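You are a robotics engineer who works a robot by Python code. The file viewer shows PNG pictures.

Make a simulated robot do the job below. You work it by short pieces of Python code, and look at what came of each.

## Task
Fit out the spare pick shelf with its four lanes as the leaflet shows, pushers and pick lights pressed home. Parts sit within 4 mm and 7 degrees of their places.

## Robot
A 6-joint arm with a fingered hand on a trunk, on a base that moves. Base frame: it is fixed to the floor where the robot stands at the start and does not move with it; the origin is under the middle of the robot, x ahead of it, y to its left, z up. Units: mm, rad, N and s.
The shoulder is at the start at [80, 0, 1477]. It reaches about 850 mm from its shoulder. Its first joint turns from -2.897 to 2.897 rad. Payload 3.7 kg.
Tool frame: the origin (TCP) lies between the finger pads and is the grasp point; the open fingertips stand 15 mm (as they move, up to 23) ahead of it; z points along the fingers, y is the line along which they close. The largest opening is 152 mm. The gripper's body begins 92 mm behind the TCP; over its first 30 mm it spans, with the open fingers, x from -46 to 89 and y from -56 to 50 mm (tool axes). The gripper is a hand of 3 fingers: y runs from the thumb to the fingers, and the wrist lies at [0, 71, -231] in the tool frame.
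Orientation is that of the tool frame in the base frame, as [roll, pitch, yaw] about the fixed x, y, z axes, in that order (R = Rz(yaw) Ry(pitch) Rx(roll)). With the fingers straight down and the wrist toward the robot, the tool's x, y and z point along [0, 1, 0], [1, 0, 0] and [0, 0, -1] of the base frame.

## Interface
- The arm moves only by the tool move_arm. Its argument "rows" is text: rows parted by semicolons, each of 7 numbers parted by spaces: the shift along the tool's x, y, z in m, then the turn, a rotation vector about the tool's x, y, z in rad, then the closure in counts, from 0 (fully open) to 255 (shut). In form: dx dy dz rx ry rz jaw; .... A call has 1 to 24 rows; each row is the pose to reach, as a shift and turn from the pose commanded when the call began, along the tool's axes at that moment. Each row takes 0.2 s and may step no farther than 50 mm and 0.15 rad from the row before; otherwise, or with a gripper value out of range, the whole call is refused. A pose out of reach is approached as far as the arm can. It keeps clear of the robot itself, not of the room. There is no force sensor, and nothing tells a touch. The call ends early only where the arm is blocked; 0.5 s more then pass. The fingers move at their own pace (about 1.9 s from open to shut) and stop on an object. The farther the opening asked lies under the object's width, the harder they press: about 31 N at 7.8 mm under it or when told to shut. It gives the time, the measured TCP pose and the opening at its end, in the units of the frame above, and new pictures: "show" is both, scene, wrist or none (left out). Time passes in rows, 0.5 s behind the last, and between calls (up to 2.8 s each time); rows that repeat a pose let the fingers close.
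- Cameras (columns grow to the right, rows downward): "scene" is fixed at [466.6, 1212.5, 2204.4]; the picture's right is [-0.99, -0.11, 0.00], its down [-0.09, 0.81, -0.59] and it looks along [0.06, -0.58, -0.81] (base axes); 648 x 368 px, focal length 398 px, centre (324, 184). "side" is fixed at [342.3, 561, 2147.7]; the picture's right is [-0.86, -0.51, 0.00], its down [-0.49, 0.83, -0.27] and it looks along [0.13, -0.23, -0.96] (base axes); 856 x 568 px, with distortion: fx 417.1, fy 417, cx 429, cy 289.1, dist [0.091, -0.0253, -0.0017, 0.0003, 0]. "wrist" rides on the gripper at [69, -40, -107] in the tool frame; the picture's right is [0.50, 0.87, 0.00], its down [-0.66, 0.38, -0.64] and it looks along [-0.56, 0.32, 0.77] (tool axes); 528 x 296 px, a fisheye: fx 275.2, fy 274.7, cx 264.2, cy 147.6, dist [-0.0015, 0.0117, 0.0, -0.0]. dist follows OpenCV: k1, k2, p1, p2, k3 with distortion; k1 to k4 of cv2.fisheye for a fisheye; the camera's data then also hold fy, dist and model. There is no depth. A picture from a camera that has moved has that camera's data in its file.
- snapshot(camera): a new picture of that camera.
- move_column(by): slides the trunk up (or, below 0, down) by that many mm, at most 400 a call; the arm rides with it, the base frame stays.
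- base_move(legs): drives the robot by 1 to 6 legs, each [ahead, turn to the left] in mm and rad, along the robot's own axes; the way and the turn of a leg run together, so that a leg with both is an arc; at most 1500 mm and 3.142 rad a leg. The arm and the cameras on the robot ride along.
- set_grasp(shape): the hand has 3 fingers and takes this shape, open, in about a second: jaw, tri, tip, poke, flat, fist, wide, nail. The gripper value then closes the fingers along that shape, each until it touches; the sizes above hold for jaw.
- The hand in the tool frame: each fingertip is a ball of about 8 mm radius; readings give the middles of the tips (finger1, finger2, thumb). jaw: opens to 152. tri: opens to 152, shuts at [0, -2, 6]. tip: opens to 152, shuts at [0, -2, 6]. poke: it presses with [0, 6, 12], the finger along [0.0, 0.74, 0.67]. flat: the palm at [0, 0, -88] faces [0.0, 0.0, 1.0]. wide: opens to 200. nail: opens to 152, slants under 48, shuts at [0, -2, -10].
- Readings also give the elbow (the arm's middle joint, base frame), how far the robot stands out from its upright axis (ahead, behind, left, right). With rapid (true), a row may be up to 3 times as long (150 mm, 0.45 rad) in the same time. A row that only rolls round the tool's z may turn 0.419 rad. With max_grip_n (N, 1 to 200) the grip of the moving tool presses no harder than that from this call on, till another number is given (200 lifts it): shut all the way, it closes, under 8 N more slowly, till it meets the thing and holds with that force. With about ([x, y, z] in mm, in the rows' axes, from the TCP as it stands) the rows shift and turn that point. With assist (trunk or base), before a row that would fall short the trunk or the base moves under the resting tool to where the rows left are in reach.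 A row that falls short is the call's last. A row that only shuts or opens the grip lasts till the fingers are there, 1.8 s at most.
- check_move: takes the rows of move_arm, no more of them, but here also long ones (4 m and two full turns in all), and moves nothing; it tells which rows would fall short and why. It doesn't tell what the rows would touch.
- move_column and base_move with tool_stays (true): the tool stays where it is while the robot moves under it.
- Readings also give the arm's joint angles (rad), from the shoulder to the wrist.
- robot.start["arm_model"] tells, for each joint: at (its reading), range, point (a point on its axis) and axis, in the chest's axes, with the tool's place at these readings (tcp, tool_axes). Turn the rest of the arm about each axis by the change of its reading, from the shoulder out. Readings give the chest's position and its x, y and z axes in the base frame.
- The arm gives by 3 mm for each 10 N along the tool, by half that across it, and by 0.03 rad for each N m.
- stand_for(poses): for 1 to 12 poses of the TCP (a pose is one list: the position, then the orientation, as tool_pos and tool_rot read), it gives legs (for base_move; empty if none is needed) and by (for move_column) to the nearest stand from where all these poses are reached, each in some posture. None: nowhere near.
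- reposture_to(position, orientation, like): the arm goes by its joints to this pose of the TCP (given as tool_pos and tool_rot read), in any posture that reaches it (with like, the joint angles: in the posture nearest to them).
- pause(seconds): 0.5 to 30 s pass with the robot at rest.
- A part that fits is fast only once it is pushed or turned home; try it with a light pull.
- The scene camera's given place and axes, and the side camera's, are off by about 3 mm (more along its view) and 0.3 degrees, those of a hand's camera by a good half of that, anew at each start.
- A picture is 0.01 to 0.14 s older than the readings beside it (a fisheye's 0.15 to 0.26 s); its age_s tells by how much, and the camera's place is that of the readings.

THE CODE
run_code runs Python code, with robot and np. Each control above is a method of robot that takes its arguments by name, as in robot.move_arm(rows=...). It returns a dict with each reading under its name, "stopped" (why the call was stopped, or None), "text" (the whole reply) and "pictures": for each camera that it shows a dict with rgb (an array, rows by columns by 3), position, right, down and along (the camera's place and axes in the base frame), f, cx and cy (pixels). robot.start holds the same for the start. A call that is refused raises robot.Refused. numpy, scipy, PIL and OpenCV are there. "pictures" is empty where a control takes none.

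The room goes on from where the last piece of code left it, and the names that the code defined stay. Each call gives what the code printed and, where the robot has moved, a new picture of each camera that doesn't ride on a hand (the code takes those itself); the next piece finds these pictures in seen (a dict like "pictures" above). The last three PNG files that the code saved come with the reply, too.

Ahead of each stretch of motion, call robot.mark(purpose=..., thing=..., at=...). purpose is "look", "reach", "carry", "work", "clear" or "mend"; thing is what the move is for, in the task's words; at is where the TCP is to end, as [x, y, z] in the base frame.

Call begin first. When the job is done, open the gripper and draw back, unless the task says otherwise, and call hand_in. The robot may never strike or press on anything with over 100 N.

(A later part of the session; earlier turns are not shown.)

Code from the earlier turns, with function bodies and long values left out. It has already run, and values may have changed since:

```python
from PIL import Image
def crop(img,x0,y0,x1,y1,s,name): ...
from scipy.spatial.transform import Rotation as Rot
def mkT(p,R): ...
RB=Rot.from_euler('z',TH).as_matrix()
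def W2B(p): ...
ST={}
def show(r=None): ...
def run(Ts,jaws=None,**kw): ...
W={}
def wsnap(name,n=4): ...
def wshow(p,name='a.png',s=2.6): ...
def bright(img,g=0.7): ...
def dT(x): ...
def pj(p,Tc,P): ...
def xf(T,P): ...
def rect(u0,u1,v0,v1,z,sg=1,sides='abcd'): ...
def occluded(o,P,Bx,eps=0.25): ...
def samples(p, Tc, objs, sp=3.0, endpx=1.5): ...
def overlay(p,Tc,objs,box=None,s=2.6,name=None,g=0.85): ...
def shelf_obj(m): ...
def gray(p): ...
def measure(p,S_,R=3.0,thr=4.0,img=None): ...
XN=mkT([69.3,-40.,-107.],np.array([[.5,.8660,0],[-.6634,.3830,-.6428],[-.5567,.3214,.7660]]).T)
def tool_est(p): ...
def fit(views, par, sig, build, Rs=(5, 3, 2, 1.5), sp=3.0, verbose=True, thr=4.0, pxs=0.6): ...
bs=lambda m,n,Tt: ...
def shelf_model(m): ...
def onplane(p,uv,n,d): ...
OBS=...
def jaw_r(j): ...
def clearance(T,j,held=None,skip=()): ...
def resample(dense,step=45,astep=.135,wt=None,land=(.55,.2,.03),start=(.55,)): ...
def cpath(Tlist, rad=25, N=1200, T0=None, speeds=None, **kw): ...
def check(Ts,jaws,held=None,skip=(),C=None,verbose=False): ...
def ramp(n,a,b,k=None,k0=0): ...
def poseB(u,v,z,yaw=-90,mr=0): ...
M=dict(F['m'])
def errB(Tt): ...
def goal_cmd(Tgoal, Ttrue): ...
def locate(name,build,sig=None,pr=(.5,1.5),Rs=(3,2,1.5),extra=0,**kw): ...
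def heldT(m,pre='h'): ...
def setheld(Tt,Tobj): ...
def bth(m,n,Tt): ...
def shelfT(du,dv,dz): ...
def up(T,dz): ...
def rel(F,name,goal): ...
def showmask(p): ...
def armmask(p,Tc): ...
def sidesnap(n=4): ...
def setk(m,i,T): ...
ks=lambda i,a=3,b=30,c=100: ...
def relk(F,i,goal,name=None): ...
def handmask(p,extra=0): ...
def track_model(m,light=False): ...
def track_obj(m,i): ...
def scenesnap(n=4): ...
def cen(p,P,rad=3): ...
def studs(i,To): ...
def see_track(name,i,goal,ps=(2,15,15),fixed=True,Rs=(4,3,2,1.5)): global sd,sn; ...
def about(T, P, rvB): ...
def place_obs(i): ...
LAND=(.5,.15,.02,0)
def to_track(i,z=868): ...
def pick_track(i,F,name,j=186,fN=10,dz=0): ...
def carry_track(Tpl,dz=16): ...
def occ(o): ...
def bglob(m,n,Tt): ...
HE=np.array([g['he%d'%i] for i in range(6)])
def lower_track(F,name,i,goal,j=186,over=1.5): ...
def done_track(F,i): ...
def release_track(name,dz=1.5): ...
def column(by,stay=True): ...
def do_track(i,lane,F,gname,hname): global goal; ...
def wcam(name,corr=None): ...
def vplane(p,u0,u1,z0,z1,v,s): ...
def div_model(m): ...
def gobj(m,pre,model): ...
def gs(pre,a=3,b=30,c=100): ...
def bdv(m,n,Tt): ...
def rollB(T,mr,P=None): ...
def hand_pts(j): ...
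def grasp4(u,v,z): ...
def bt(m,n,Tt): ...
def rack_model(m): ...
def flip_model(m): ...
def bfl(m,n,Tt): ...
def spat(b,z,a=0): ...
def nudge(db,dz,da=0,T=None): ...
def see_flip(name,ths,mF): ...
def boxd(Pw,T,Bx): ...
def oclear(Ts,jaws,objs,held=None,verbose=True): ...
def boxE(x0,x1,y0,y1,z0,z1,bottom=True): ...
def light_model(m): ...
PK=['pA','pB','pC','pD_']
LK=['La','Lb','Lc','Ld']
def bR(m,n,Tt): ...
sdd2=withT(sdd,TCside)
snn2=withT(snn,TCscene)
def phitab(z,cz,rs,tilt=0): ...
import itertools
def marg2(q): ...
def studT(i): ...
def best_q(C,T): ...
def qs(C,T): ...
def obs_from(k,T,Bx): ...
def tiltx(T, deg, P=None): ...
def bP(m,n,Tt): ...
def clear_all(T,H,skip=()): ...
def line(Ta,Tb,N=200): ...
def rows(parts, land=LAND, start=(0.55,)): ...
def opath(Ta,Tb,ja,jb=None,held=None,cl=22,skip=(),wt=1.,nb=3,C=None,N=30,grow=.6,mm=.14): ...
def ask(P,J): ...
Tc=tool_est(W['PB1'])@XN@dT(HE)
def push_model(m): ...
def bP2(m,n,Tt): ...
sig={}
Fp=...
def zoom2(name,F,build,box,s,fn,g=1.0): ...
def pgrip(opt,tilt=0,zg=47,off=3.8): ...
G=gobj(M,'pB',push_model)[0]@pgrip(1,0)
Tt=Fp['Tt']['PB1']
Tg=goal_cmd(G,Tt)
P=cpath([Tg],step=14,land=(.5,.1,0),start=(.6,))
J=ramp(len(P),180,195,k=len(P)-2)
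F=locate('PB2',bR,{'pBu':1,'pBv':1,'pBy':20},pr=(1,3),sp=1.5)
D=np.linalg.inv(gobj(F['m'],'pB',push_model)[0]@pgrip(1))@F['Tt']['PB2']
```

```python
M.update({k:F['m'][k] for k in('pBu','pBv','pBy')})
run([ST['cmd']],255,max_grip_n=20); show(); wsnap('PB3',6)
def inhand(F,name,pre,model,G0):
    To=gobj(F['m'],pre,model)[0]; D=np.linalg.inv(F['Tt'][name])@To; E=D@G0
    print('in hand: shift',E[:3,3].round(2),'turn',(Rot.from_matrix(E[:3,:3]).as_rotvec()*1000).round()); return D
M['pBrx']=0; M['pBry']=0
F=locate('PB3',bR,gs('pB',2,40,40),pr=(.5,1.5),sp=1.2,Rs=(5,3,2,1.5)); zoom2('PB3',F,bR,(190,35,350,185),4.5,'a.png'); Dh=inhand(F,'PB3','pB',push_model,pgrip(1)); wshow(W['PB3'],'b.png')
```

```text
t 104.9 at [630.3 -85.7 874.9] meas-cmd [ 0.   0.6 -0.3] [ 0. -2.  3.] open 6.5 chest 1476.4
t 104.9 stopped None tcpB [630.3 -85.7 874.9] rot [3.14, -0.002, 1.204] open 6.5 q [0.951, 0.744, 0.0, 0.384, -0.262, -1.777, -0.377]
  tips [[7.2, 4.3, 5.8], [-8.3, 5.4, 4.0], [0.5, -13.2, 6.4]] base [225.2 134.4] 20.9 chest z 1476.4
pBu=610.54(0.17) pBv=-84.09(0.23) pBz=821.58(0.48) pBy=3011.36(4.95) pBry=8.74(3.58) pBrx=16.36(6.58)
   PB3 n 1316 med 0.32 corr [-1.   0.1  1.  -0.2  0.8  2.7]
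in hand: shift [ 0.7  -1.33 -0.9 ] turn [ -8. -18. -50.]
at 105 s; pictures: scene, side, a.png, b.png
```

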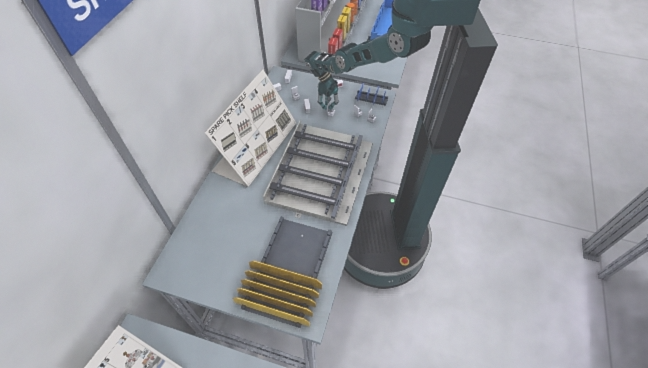

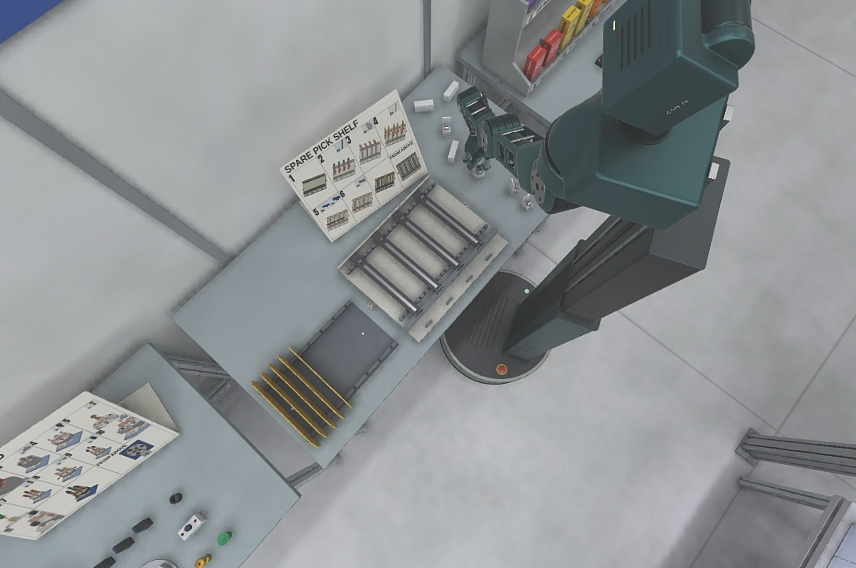

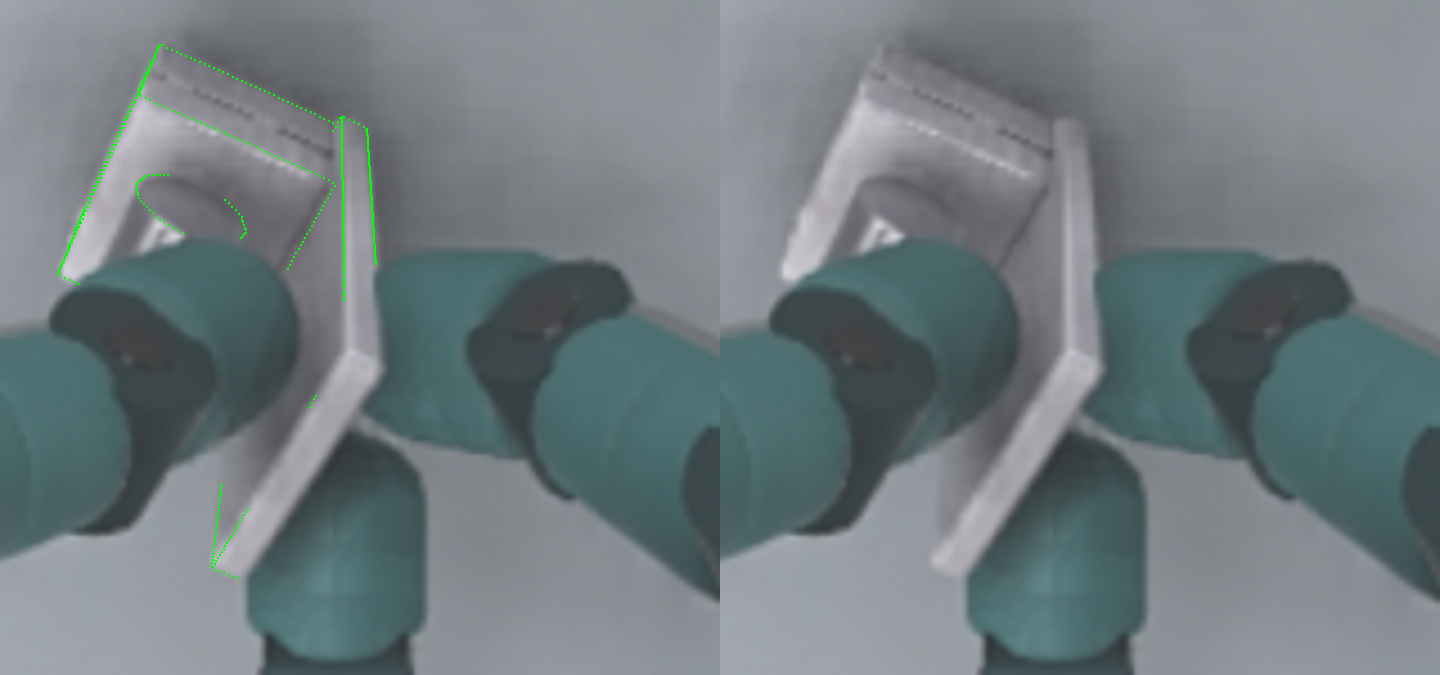

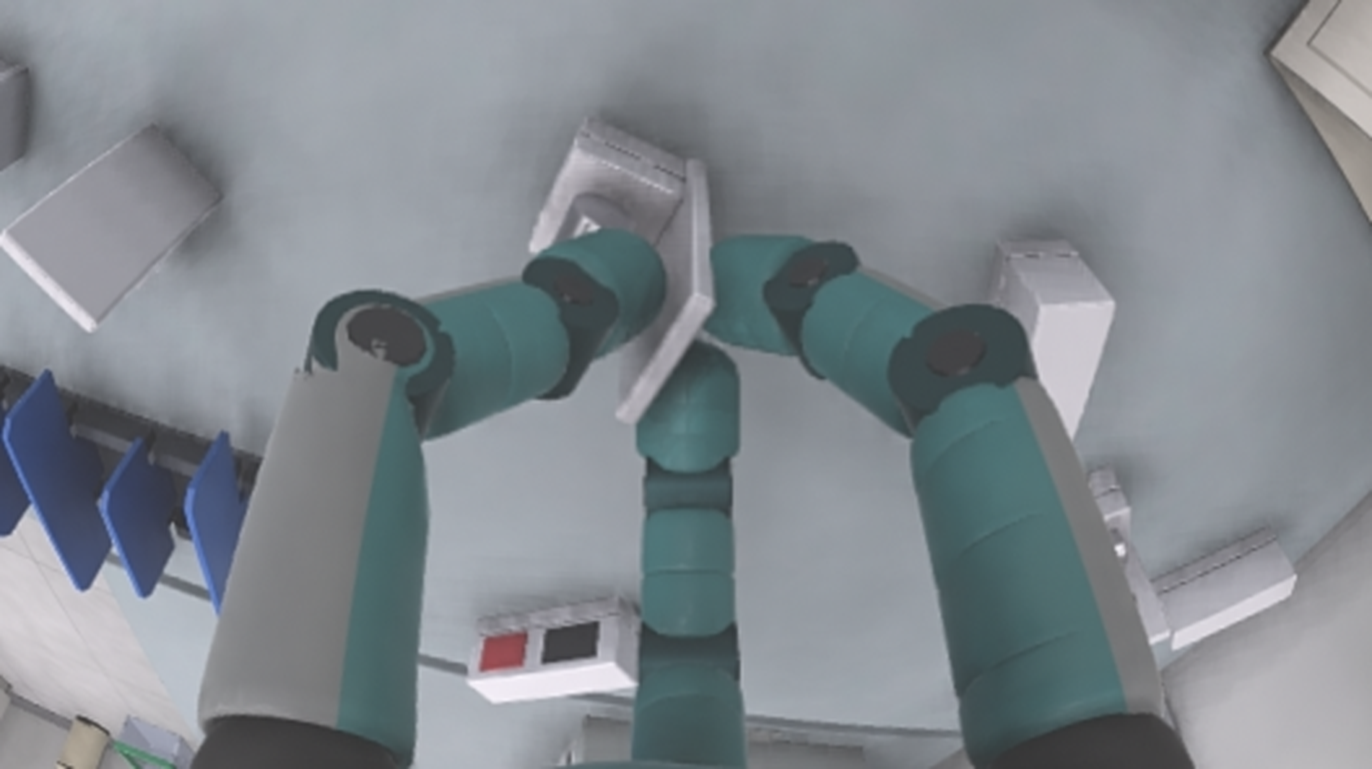

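```python
def heldpts(Dh,Bx,sp=14):
    P_=[]
    for lo,hi in Bx:
        g=[np.linspace(lo[i],hi[i],max(2,int(np.ceil((hi[i]-lo[i])/sp))+1)) if hi[i]-lo[i]>5 else np.array([(lo[i]+hi[i])/2]) for i in range(3)]
        P_+=list(itertools.product(*g))
    P_=xf(Dh,np.array(P_)); return np.c_[P_,np.full(len(P_),1.)]
HP=heldpts(Dh,push_model(M)[1][:2]); OBS.pop('pB',None); print(len(HP))
goal=studT(2); Tpl=goal@np.linalg.inv(Dh)
Ta=up(ST['cmd'],12); Tb=up(Tpl,30); Tc_=up(Tpl,14)
D=opath(Ta,Tb,250,held=HP,cl=22,wt=1,grow=.35)
P=rows([(line(ST['cmd'],Ta),14),(D,42),(line(Tb,Tc_),16)]); check(P,250,HP,verbose=True); print([int(np.degrees(np.arccos(-T[2,2]))) for T in P]); t=ask(P,255)
```

```text
51
0 [630.3 -86.3 882.8] 250 [ 0.95  0.69  0.53 -0.27 -1.87 -0.4 ] m 0.14 8 bench
1 [638.3 -84.2 889.8] 250 [ 0.92  0.67  0.61 -0.32 -1.9  -0.46] m 0.11 15 bench
2 [649.5 -80.5 894. ] 250 [ 0.87  0.66  0.64 -0.39 -1.89 -0.52] m 0.12 19 bench
3 [660.7 -75.3 898.7] 250 [ 0.82  0.65  0.68 -0.46 -1.88 -0.59] m 0.13 24 bench
4 [671.5 -68.4 903.7] 250 [ 0.77  0.63  0.73 -0.52 -1.87 -0.66] m 0.14 28 bench
5 [681.6 -59.  908.9] 250 [ 0.72  0.61  0.79 -0.59 -1.87 -0.74] m 0.14 28 Lb
6 [690.  -47.1 913.9] 250 [ 0.67  0.58  0.85 -0.65 -1.86 -0.82] m 0.15 23 Lb
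7 [696.2 -31.7 918.7] 250 [ 0.62  0.53  0.94 -0.7  -1.86 -0.91] m 0.15 23 Lb
8 [699.1 -12.7 923.5] 250 [ 0.56  0.48  1.04 -0.75 -1.86 -1.  ] m 0.15 32 Lb
9 [698.2   9.3 928.3] 250 [ 0.5   0.42  1.16 -0.78 -1.86 -1.1 ] m 0.15 44 Lb
10 [694.2  32.4 933.4] 250 [ 0.45  0.36  1.28 -0.8  -1.86 -1.2 ] m 0.15 31 backcomb
11 [688.1  56.5 938.9] 250 [ 0.39  0.31  1.39 -0.81 -1.85 -1.3 ] m 0.15 22 backcomb
12 [682.1  79.4 944.6] 250 [ 0.34  0.26  1.49 -0.81 -1.85 -1.39] m 0.16 26 backcomb
13 [677.3 100.8 950.2] 250 [ 0.29  0.22  1.56 -0.81 -1.83 -1.48] m 0.17 31 trk0
14 [674.3 121.4 955.3] 250 [ 0.24  0.2   1.62 -0.8  -1.82 -1.57] m 0.19 23 stud0
15 [673.2 140.7 959.7] 250 [ 0.2   0.19  1.66 -0.79 -1.8  -1.66] m 0.21 23 stud0
16 [673.6 159.2 963.3] 250 [ 0.16  0.18  1.68 -0.77 -1.77 -1.74] m 0.24 27 stud0
17 [675.1 177.2 966.1] 250 [ 0.12  0.18  1.7  -0.75 -1.74 -1.82] m 0.27 30 stud0
18 [677.1 195.1 968.1] 250 [ 0.08  0.19  1.7  -0.73 -1.7  -1.89] m 0.30 38 stud0
19 [679.1 211.8 969.2] 250 [ 0.05  0.19  1.71 -0.7  -1.67 -1.97] m 0.34 35 stud1
20 [680.7 228.8 969.4] 250 [ 0.01  0.19  1.7  -0.68 -1.62 -2.05] m 0.38 33 stud1
21 [681.5 245.4 968.9] 250 [-0.02  0.2   1.7  -0.64 -1.58 -2.12] m 0.43 32 stud1
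22 [681.2 261.1 967.6] 250 [-0.05  0.19  1.7  -0.61 -1.53 -2.2 ] m 0.47 31 stud1
23 [679.7 276.8 965.7] 250 [-0.08  0.19  1.7  -0.57 -1.48 -2.27] m 0.52 33 stud1
24 [677.1 291.9 963.4] 250 [-0.1   0.18  1.71 -0.53 -1.43 -2.35] m 0.58 34 stud2
25 [673.2 307.  960.8] 250 [-0.13  0.16  1.72 -0.48 -1.38 -2.43] m 0.57 24 stud2
26 [668.7 321.7 958.3] 250 [-0.16  0.15  1.73 -0.43 -1.32 -2.51] m 0.49 21 stud2
27 [665.3 331.3 951.5] 250 [-0.17  0.13  1.72 -0.4  -1.27 -2.55] m 0.45 14 stud2
28 [665.3 331.3 943.5] 250 [-0.17  0.13  1.69 -0.41 -1.24 -2.54] m 0.46 6 stud2
29 [665.3 331.3 941.1] 250 [-0.17  0.13  1.69 -0.41 -1.23 -2.54] m 0.47 4 stud2
30 [665.3 331.3 940.9] 250 [-0.17  0.13  1.69 -0.41 -1.23 -2.54] m 0.47 4 stud2
31 [665.3 331.3 940.9] 250 [-0.17  0.13  1.69 -0.41 -1.23 -2.54] m 0.47 4 stud2
rows 32 margin 0.11 dq 0.15 clear 4 stud2@30
[0, 1, 2, 4, 6, 7, 8, 9, 10, 10, 10, 9, 8, 7, 5, 4, 3, 2, 1, 1, 1, 1, 2, 2, 2, 1, 1, 1, 1, 1, 1, 1]
would fall short: row 20 (row 20: joint 5 at its end (1 is at the shoulder); short by 26.0 mm and 4.922 rad; another posture of the arm reaches the last pose; with assist the robot looks for a place from which the rows are in reach)
fingertips at the last pose, as now bent (base frame): [[711.0, 193.0, 935.0], [713.0, 208.0, 937.0], [729.0, 196.0, 935.0]]
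at 105 s; pictures: scene, side
```

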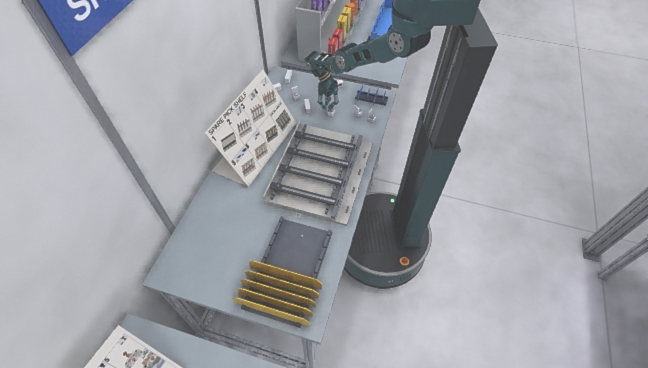

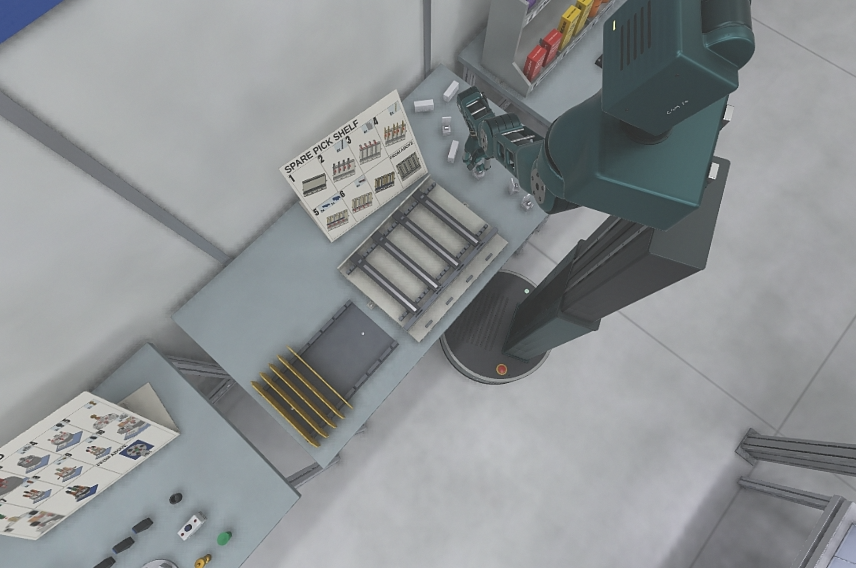

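```python
def rows_of(Ts,jaws):
    Ti=np.linalg.inv(ST['cmd']); out=[]; prev=np.zeros(3)
    for T,j in zip(Ts,jaws):
        D=Ti@T; rv=Rot.from_matrix(D[:3,:3]).as_rotvec(); a=np.linalg.norm(rv)
        if a>1e-6: rv=min([rv,rv*(a-2*np.pi)/a],key=lambda x:np.linalg.norm(x-prev))
        prev=rv; out.append(' '.join('%.5f'%x for x in np.r_[D[:3,3]/1000,rv])+' %d'%round(j))
    return '; '.join(out)
def rows(parts,land=LAND,start=(.55,),astep=.135):
    D=[parts[0][0][0]]; w=[]
    for d,st in parts: D+=list(d[1:]); w+=[45/st]*(len(d)-1)
    return [D[i] for i in resample(D,wt=np.array(w),land=land,start=start,astep=astep)]
P=rows([(line(ST['cmd'],Ta),14),(D,45),(line(Tb,Tc_),16)],astep=.2); check(P,250,HP); t=ask(P,255)
print([round(float(np.linalg.norm(a[:3,3]-b[:3,3]))) for a,b in zip(P[:-1],P[1:])])
```

```text
rows 23 margin 0.11 dq 0.18 clear 4 stud2@21
every row is in reach
fingertips at the last pose, as now bent (base frame): [[711.0, 193.0, 935.0], [713.0, 208.0, 937.0], [729.0, 196.0, 935.0]]
[14, 20, 21, 23, 27, 33, 37, 38, 34, 31, 29, 27, 26, 25, 24, 24, 24, 17, 8, 2, 0, 0]
at 105 s; pictures: scene, side
```

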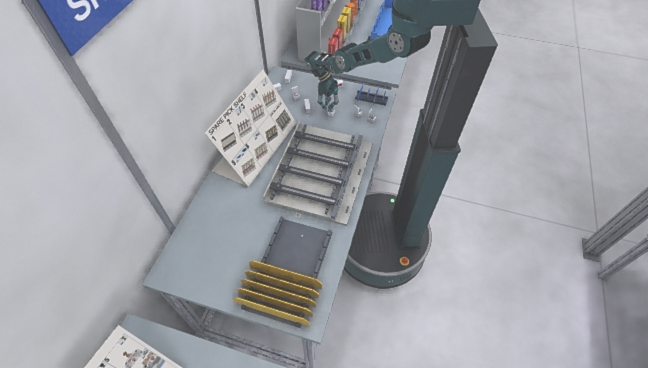

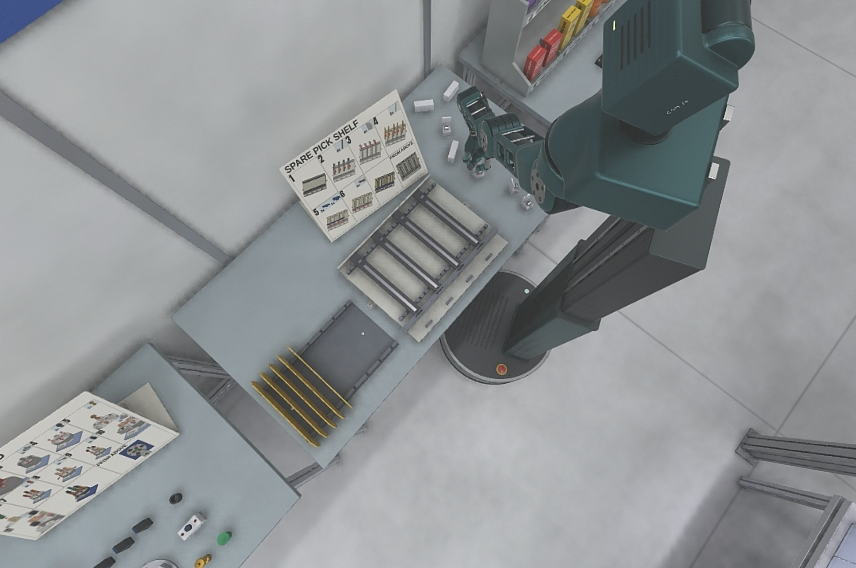

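```python
robot.mark(purpose='carry',thing='pusher',at=Tpl[:3,3].round().tolist())
run(P,255,rapid=True); show(); wsnap('PB4',6)
def seto(m,pre,T):
    e=Rot.from_matrix(RB.T@T[:3,:3]).as_euler('ZYX')*1000; p=W2B(T[:3,3]); m.update({pre+'u':p[0],pre+'v':p[1],pre+'z':p[2],pre+'y':e[0],pre+'ry':e[1],pre+'rx':e[2]})
def rel(To,goal,txt='part against its place'):
    D=np.linalg.inv(goal)@To; print(txt,'mm',D[:3,3].round(2),'mrad',(Rot.from_matrix(D[:3,:3]).as_rotvec()*1000).round(1)); return D
def see(name,pre,model,build,goal,Dh,ps=(1.5,25,25),pr=(1.2,4),Rs=(4,3,2,1.5),box=(170,25,370,205),extra=None,sp=1.5):
    p=W[name]; p['mask']=handmask(p); m=dict(M); seto(m,pre,tool_est(p)@Dh)
    # first the hand against the fixed parts, then the held part as well
    F=fit([(name,p,pr)],m,{'yaw':.01},lambda m,n,Tt:[o for o in build(m,n,Tt) if not np.allclose(o[0],gobj(m,pre,model)[0])],Rs=(5,3,2),thr=3,verbose=False)
    seto(m,pre,F['Tt'][name]@Dh); s_=gs(pre,*ps); s_.update(extra or {})
    F=fit([(name,p,pr,F['corr'][name])],m,s_,build,Rs=Rs,thr=2.5,sp=sp); To=gobj(F['m'],pre,model)[0]
    F['rel']=rel(To,goal); F['Dh']=np.linalg.inv(F['Tt'][name])@To; rel(F['Dh'],Dh,'slip in hand'); print('true-cmd',errB(F['Tt'][name])); F['Tn']=F['Tt'][name]
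    overlay(p,F['Tc'][name],build(F['m'],name,0),name='a.png',g=.85); zoom2(name,F,build,box,3.6,'b.png'); return F
F=see('PB4','pB',push_model,bP,goal,Dh)
```

```text
t 110.0 at [666.8 331.3 940.9] meas-cmd [ 1.5 -0.   0. ] [-1. -2.  2.] open 6.2 chest 1476.4
t 110.0 stopped None tcpB [666.8 331.3 940.9] rot [-3.131, -0.019, -1.811] open 6.2 q [-0.173, 0.127, 0.0, 1.686, -0.407, -1.227, -2.539]
  tips [[5.9, 2.9, 5.6], [-6.2, 4.6, 3.9], [0.5, -11.2, 5.8]] base [225.2 134.4] 20.9 chest z 1476.4
pBu=686.42(0.11) pBv=330.88(0.21) pBz=890.27(0.49) pBy=-40.48(4.64) pBry=23.65(4.24) pBrx=-31.86(6.58)
   PB4 n 2768 med 0.20 corr [-0.3 -1.1  0.   0.4  0.8 -0.5]
part against its place mm [ 0.78  0.42 15.47] mrad [-31.4  24.2 -37.5]
slip in hand mm [-1.31 -0.98  0.69] mrad [-29.6  26.3 -40.3]
true-cmd (array([2.  , 1.43, 0.74]), array([-1.8, -1.9,  2.9]))
at 110 s; pictures: scene, side, a.png, b.png
```

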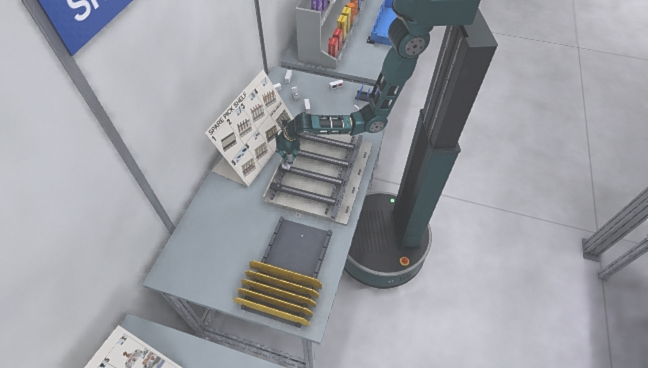

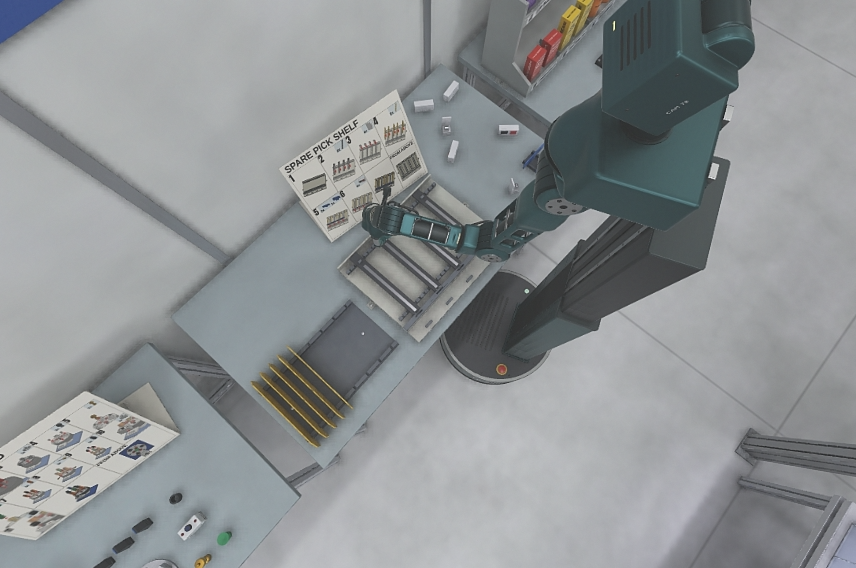

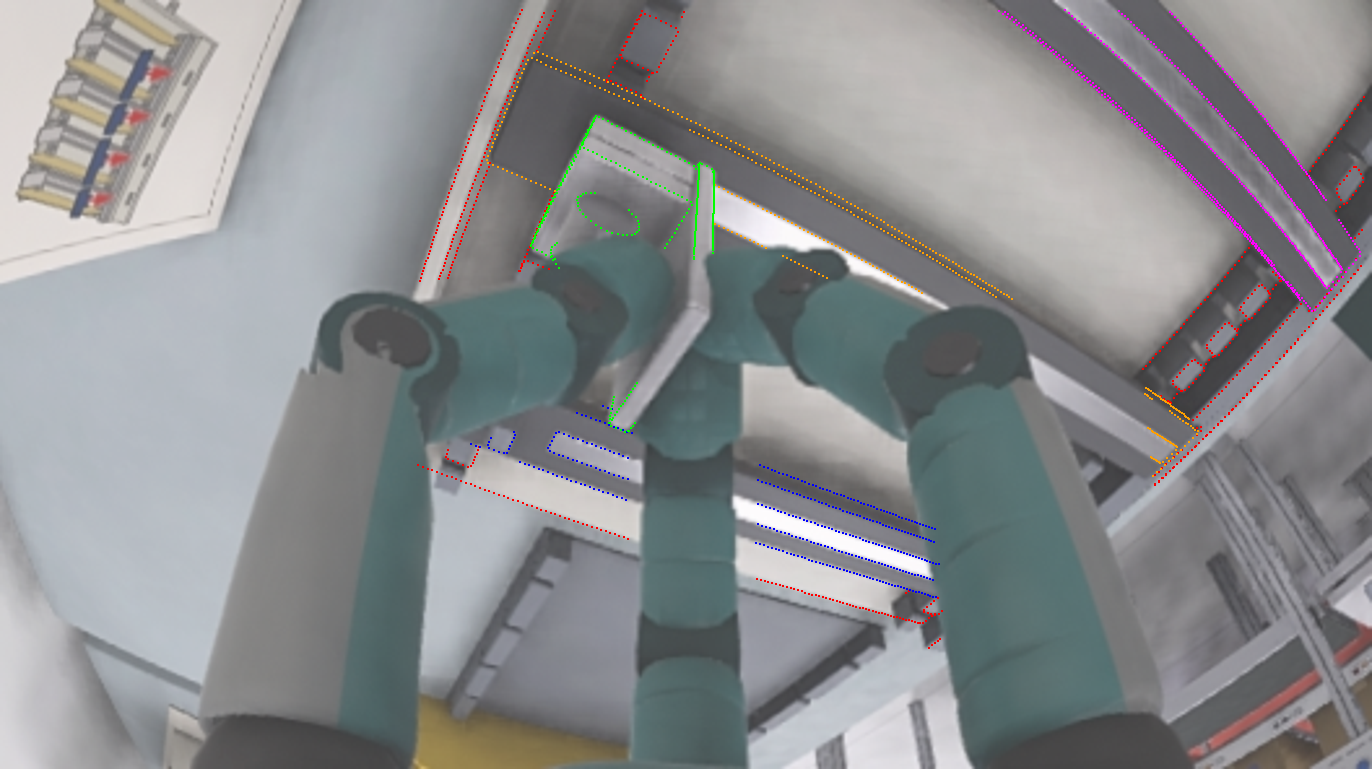

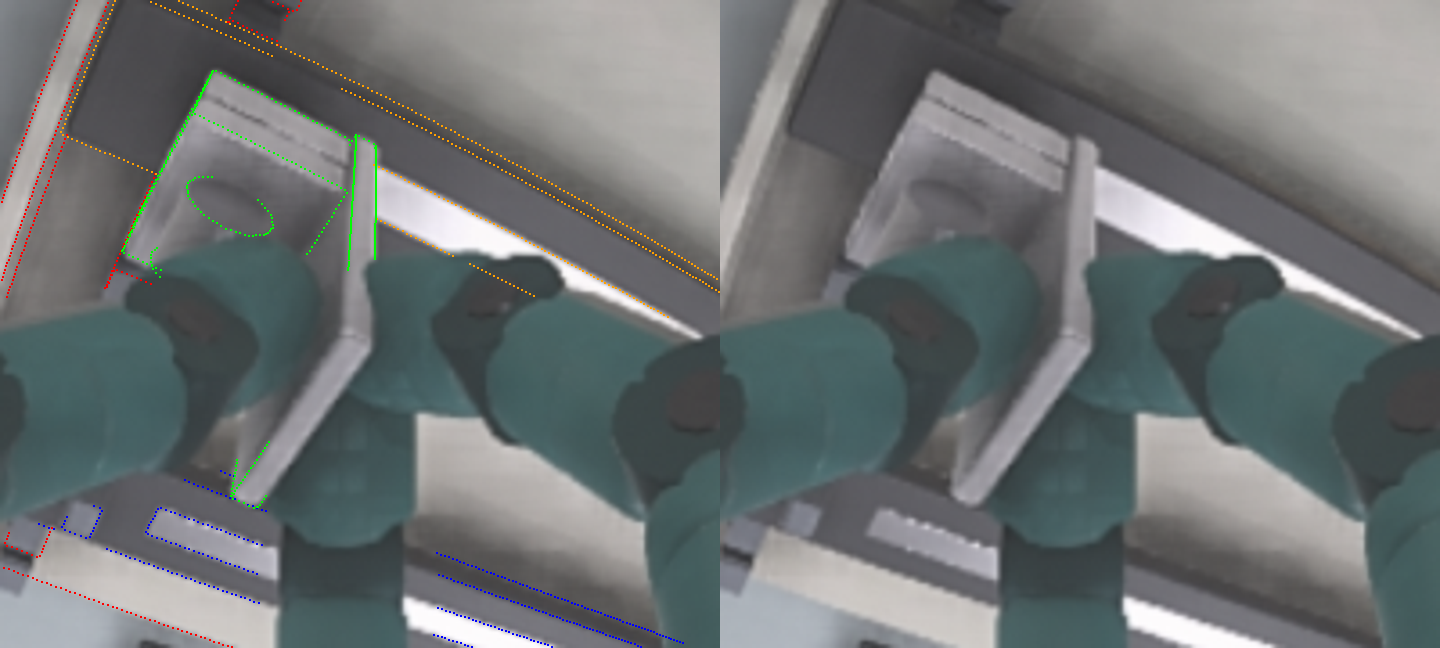

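```python
Dh=F['Dh']; Tfin=goal_cmd(goal@np.linalg.inv(Dh),F['Tn'])
P=cpath([up(Tfin,10.5)],step=4,land=(.3,0),start=()); run(P,255); show(); wsnap('PB5',6); F=see('PB5','pB',push_model,bP,goal,Dh)
```

```text
t 111.3 at [662.6 328.5 936.3] meas-cmd [-0.7  0.   0.9] [ 3. -3.  2.] open 6.2 chest 1476.4
t 111.3 stopped None tcpB [662.6 328.5 936.3] rot [-3.106, 0.018, -1.774] open 6.2 q [-0.148, 0.082, 0.0, 1.716, -0.363, -1.157, -2.571]
  tips [[5.9, 2.9, 5.6], [-6.2, 4.6, 3.9], [0.5, -11.2, 5.8]] base [225.2 134.4] 20.9 chest z 1476.4
pBu=684.94(0.11) pBv=330.21(0.22) pBz=885.96(0.51) pBy=-1.30(4.64) pBry=-1.09(4.13) pBrx=2.96(7.16)
   PB5 n 2754 med 0.19 corr [ 0.2 -1.1  0.  -1.6  1.   0.3]
part against its place mm [-0.69 -0.26 11.17] mrad [ 3.  -1.1  1.3]
slip in hand mm [ 0.07 -0.14  0.65] mrad [-1.3 -1.1  2.5]
true-cmd (array([1.23, 1.12, 0.75]), array([ 2.4, -2. ,  1.6]))
at 111 s; pictures: scene, side, a.png, b.png
```

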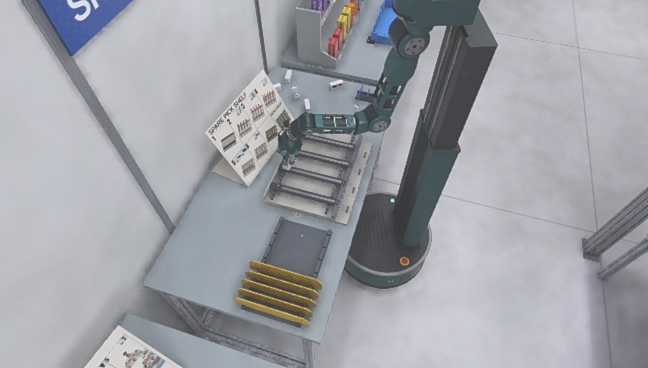

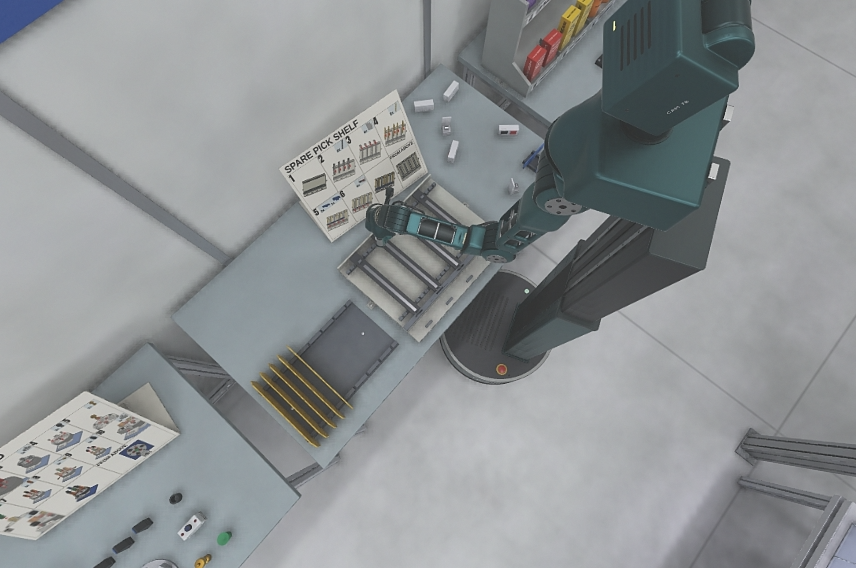

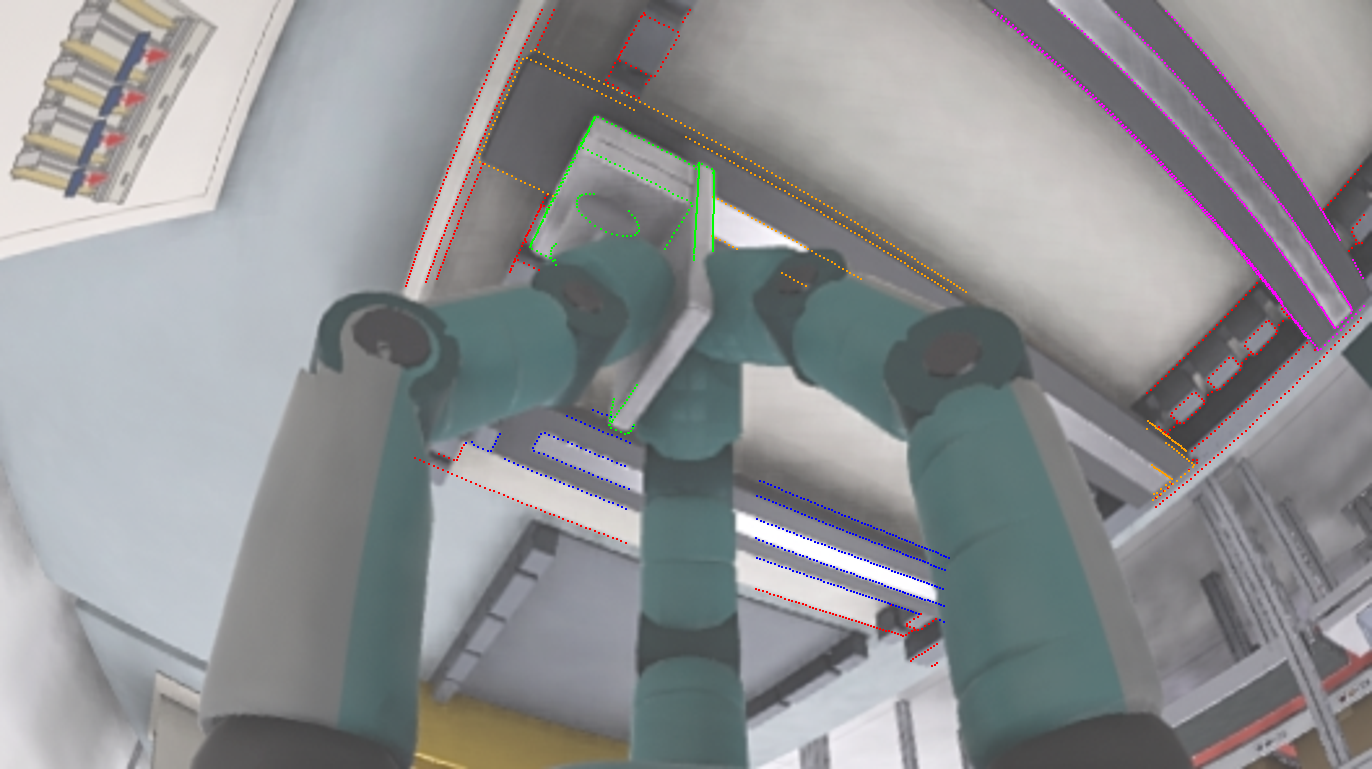

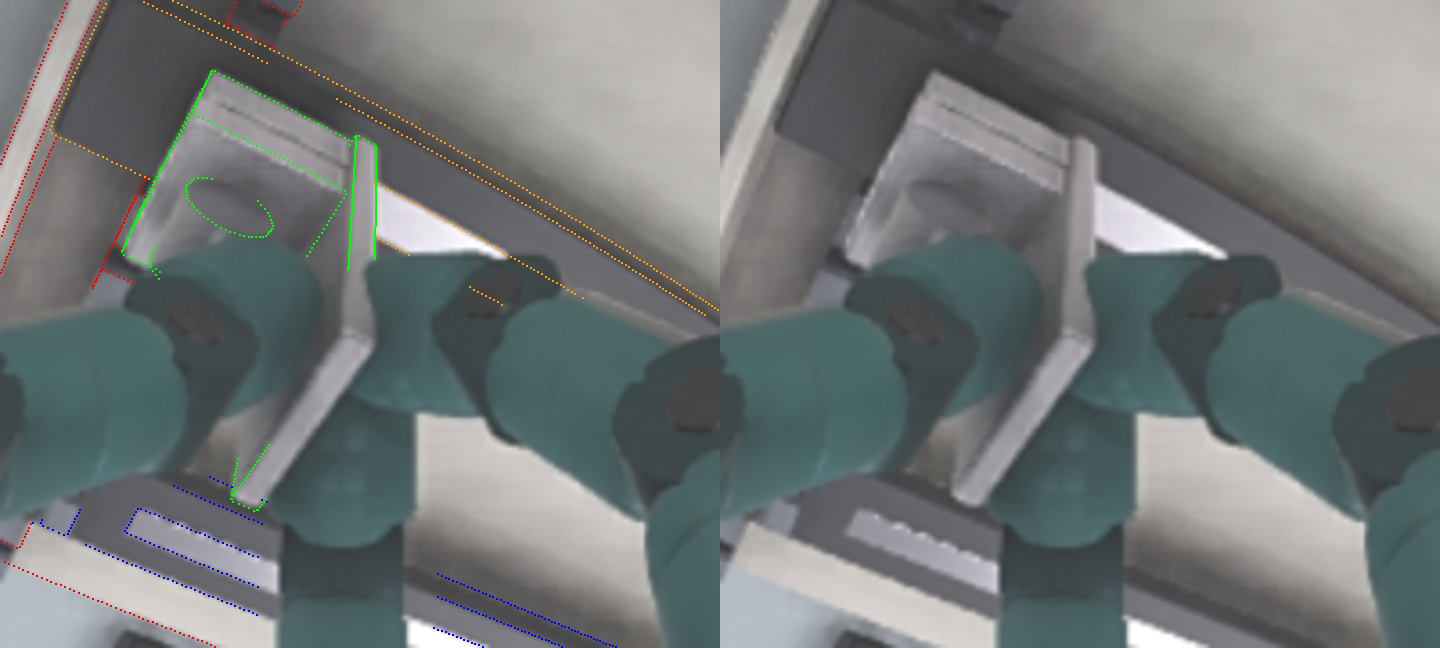

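```python
Dh=F['Dh']; Tfin=goal_cmd(goal@dT([.2,0,0,0,0,0])@np.linalg.inv(Dh),F['Tn']); Tfin[:3,:3]=ST['cmd'][:3,:3]
Tfin[:3,3]=ST['cmd'][:3,3]+(goal@dT([.2,0,0,0,0,0]))[:3,3]-gobj(F['m'],'pB',push_model)[0][:3,3]
run([up(Tfin,z) for z in(9.5,7.5,5,2.5,0,0)],255); show(); wsnap('PB6',6); F=see('PB6','pB',push_model,bP,goal,Dh)
```

```text
t 113.0 at [664.8 328.5 927. ] meas-cmd [ 0.6 -0.2  2.7] [ 3. -2. -0.] open 7.6 chest 1476.8
t 113.0 stopped None tcpB [664.8 328.5 927. ] rot [-3.107, 0.018, -1.776] open 7.6 q [-0.148, 0.084, 0.0, 1.677, -0.372, -1.121, -2.555]
  tips [[5.9, 2.9, 5.6], [-6.2, 4.6, 3.9], [0.0, -13.1, 4.8]] base [225.2 134.4] 20.8 chest z 1476.8
pBu=685.96(0.11) pBv=330.04(0.23) pBz=877.11(0.50) pBy=0.64(4.71) pBry=-3.94(3.94) pBrx=4.17(6.81)
   PB6 n 2819 med 0.23 corr [ 0.3 -0.7 -0.1 -0.4  0.1 -0. ]
part against its place mm [ 0.32 -0.42  2.31] mrad [ 4.2 -3.9  3.3]
slip in hand mm [ 0.07 -0.09  0.6 ] mrad [-0.1 -1.7  2.3]
true-cmd (array([1.23, 0.74, 2.44]), array([ 3.7, -3.2,  1.2]))
at 113 s; pictures: scene, side, a.png, b.png
```

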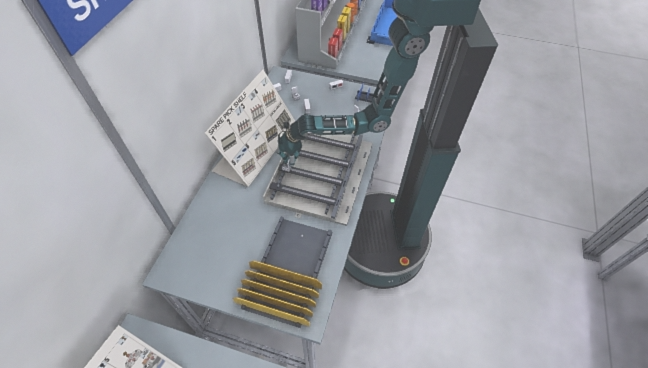

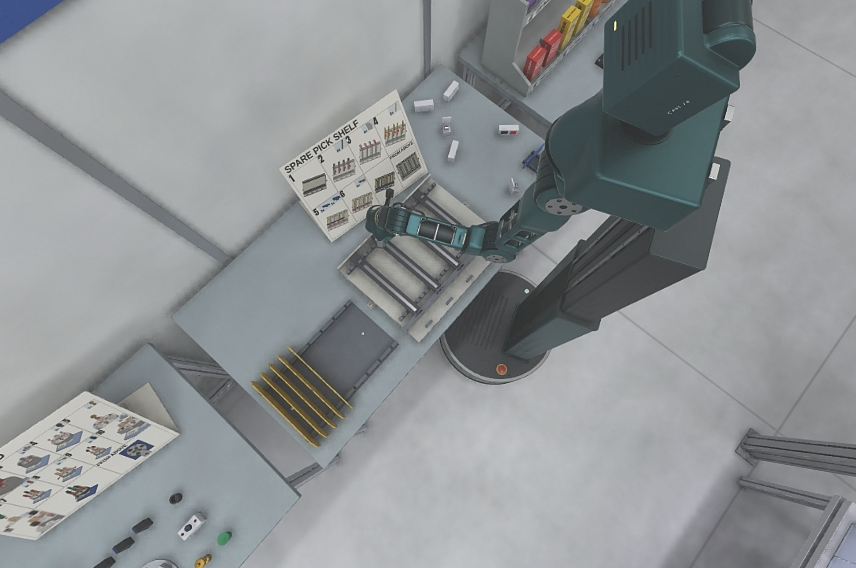

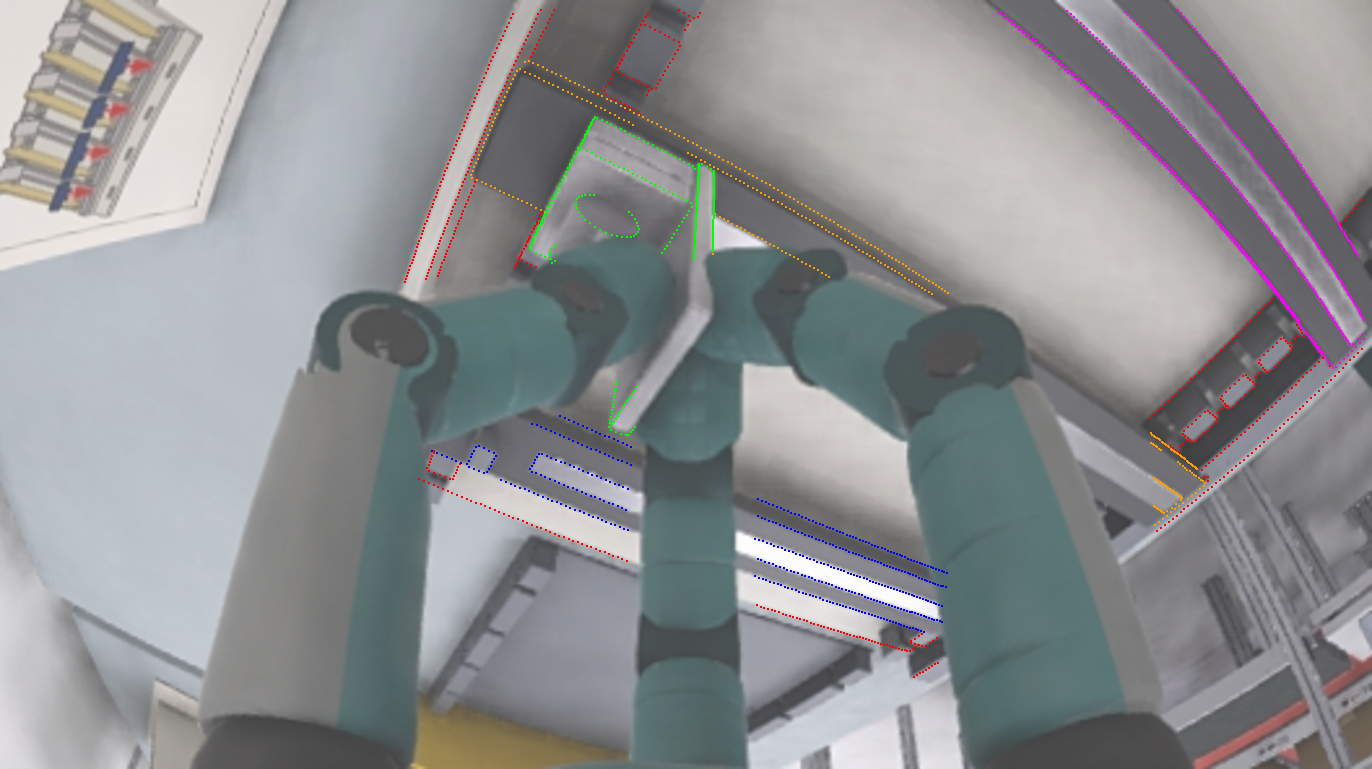

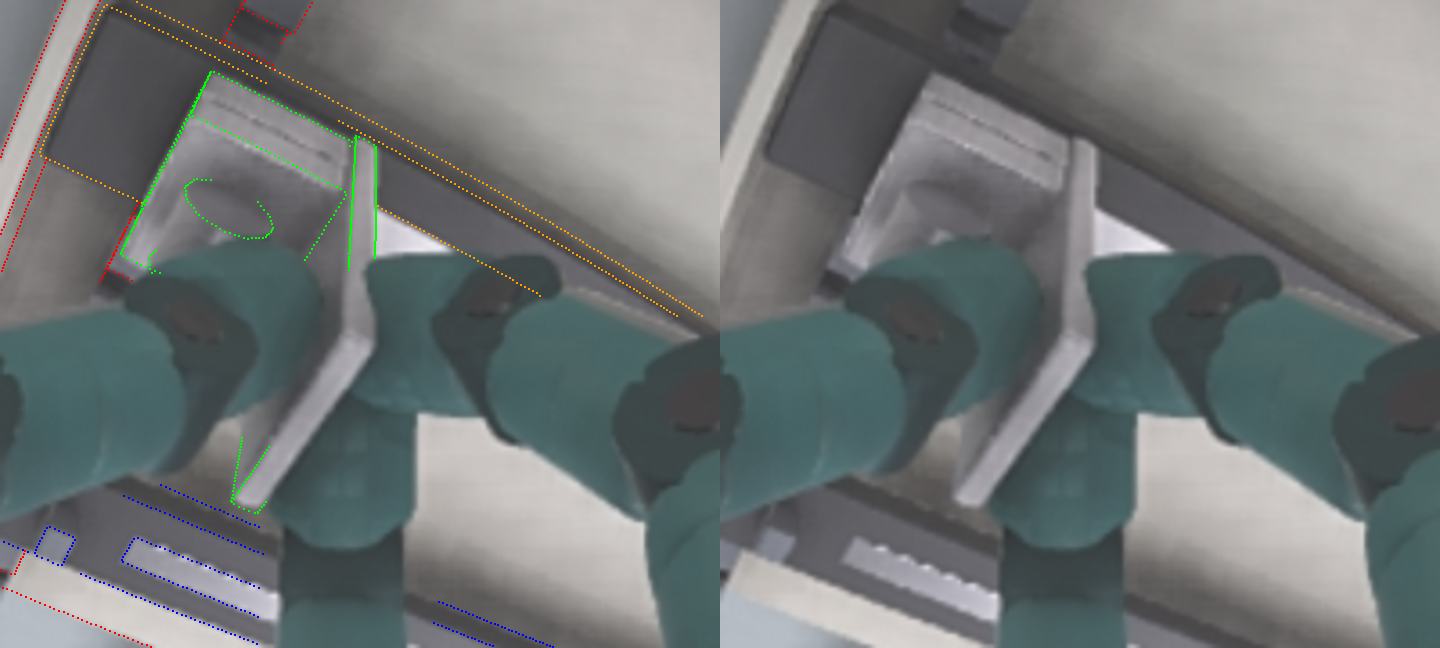

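```python
robot.mark(purpose='work',thing='pusher',at=Tfin[:3,3].round().tolist())
run([up(Tfin,z) for z in(-2,-4,-6,-6)],255); show(); wsnap('PB7',6); F=see('PB7','pB',push_model,bP,goal,Dh)
```

```text
t 114.3 at [663.9 328.6 926.2] meas-cmd [-0.2 -0.2  7.9] [ 4. -9.  1.] open 7.7 chest 1476.9
t 114.3 stopped None tcpB [663.9 328.6 926.2] rot [-3.1, 0.019, -1.775] open 7.7 q [-0.148, 0.084, 0.0, 1.67, -0.374, -1.112, -2.552]
  tips [[5.9, 2.9, 5.6], [-6.2, 4.6, 3.9], [0.0, -13.1, 4.8]] base [225.2 134.4] 20.9 chest z 1476.9
pBu=685.98(0.11) pBv=330.06(0.22) pBz=876.62(0.50) pBy=-3.47(4.81) pBry=-7.43(4.04) pBrx=2.66(6.97)
   PB7 n 2828 med 0.23 corr [ 0.9 -1.2  0.4 -1.5 -0.5  0.1]
part against its place mm [ 0.34 -0.4   1.82] mrad [ 2.7 -7.4 -0.8]
slip in hand mm [-0.03 -0.07  0.63] mrad [-3.9 -0.4 -1.3]
true-cmd (array([1.11, 0.63, 7.82]), array([ 6. , -8. ,  0.7]))
at 114 s; pictures: scene, side, a.png, b.png
```

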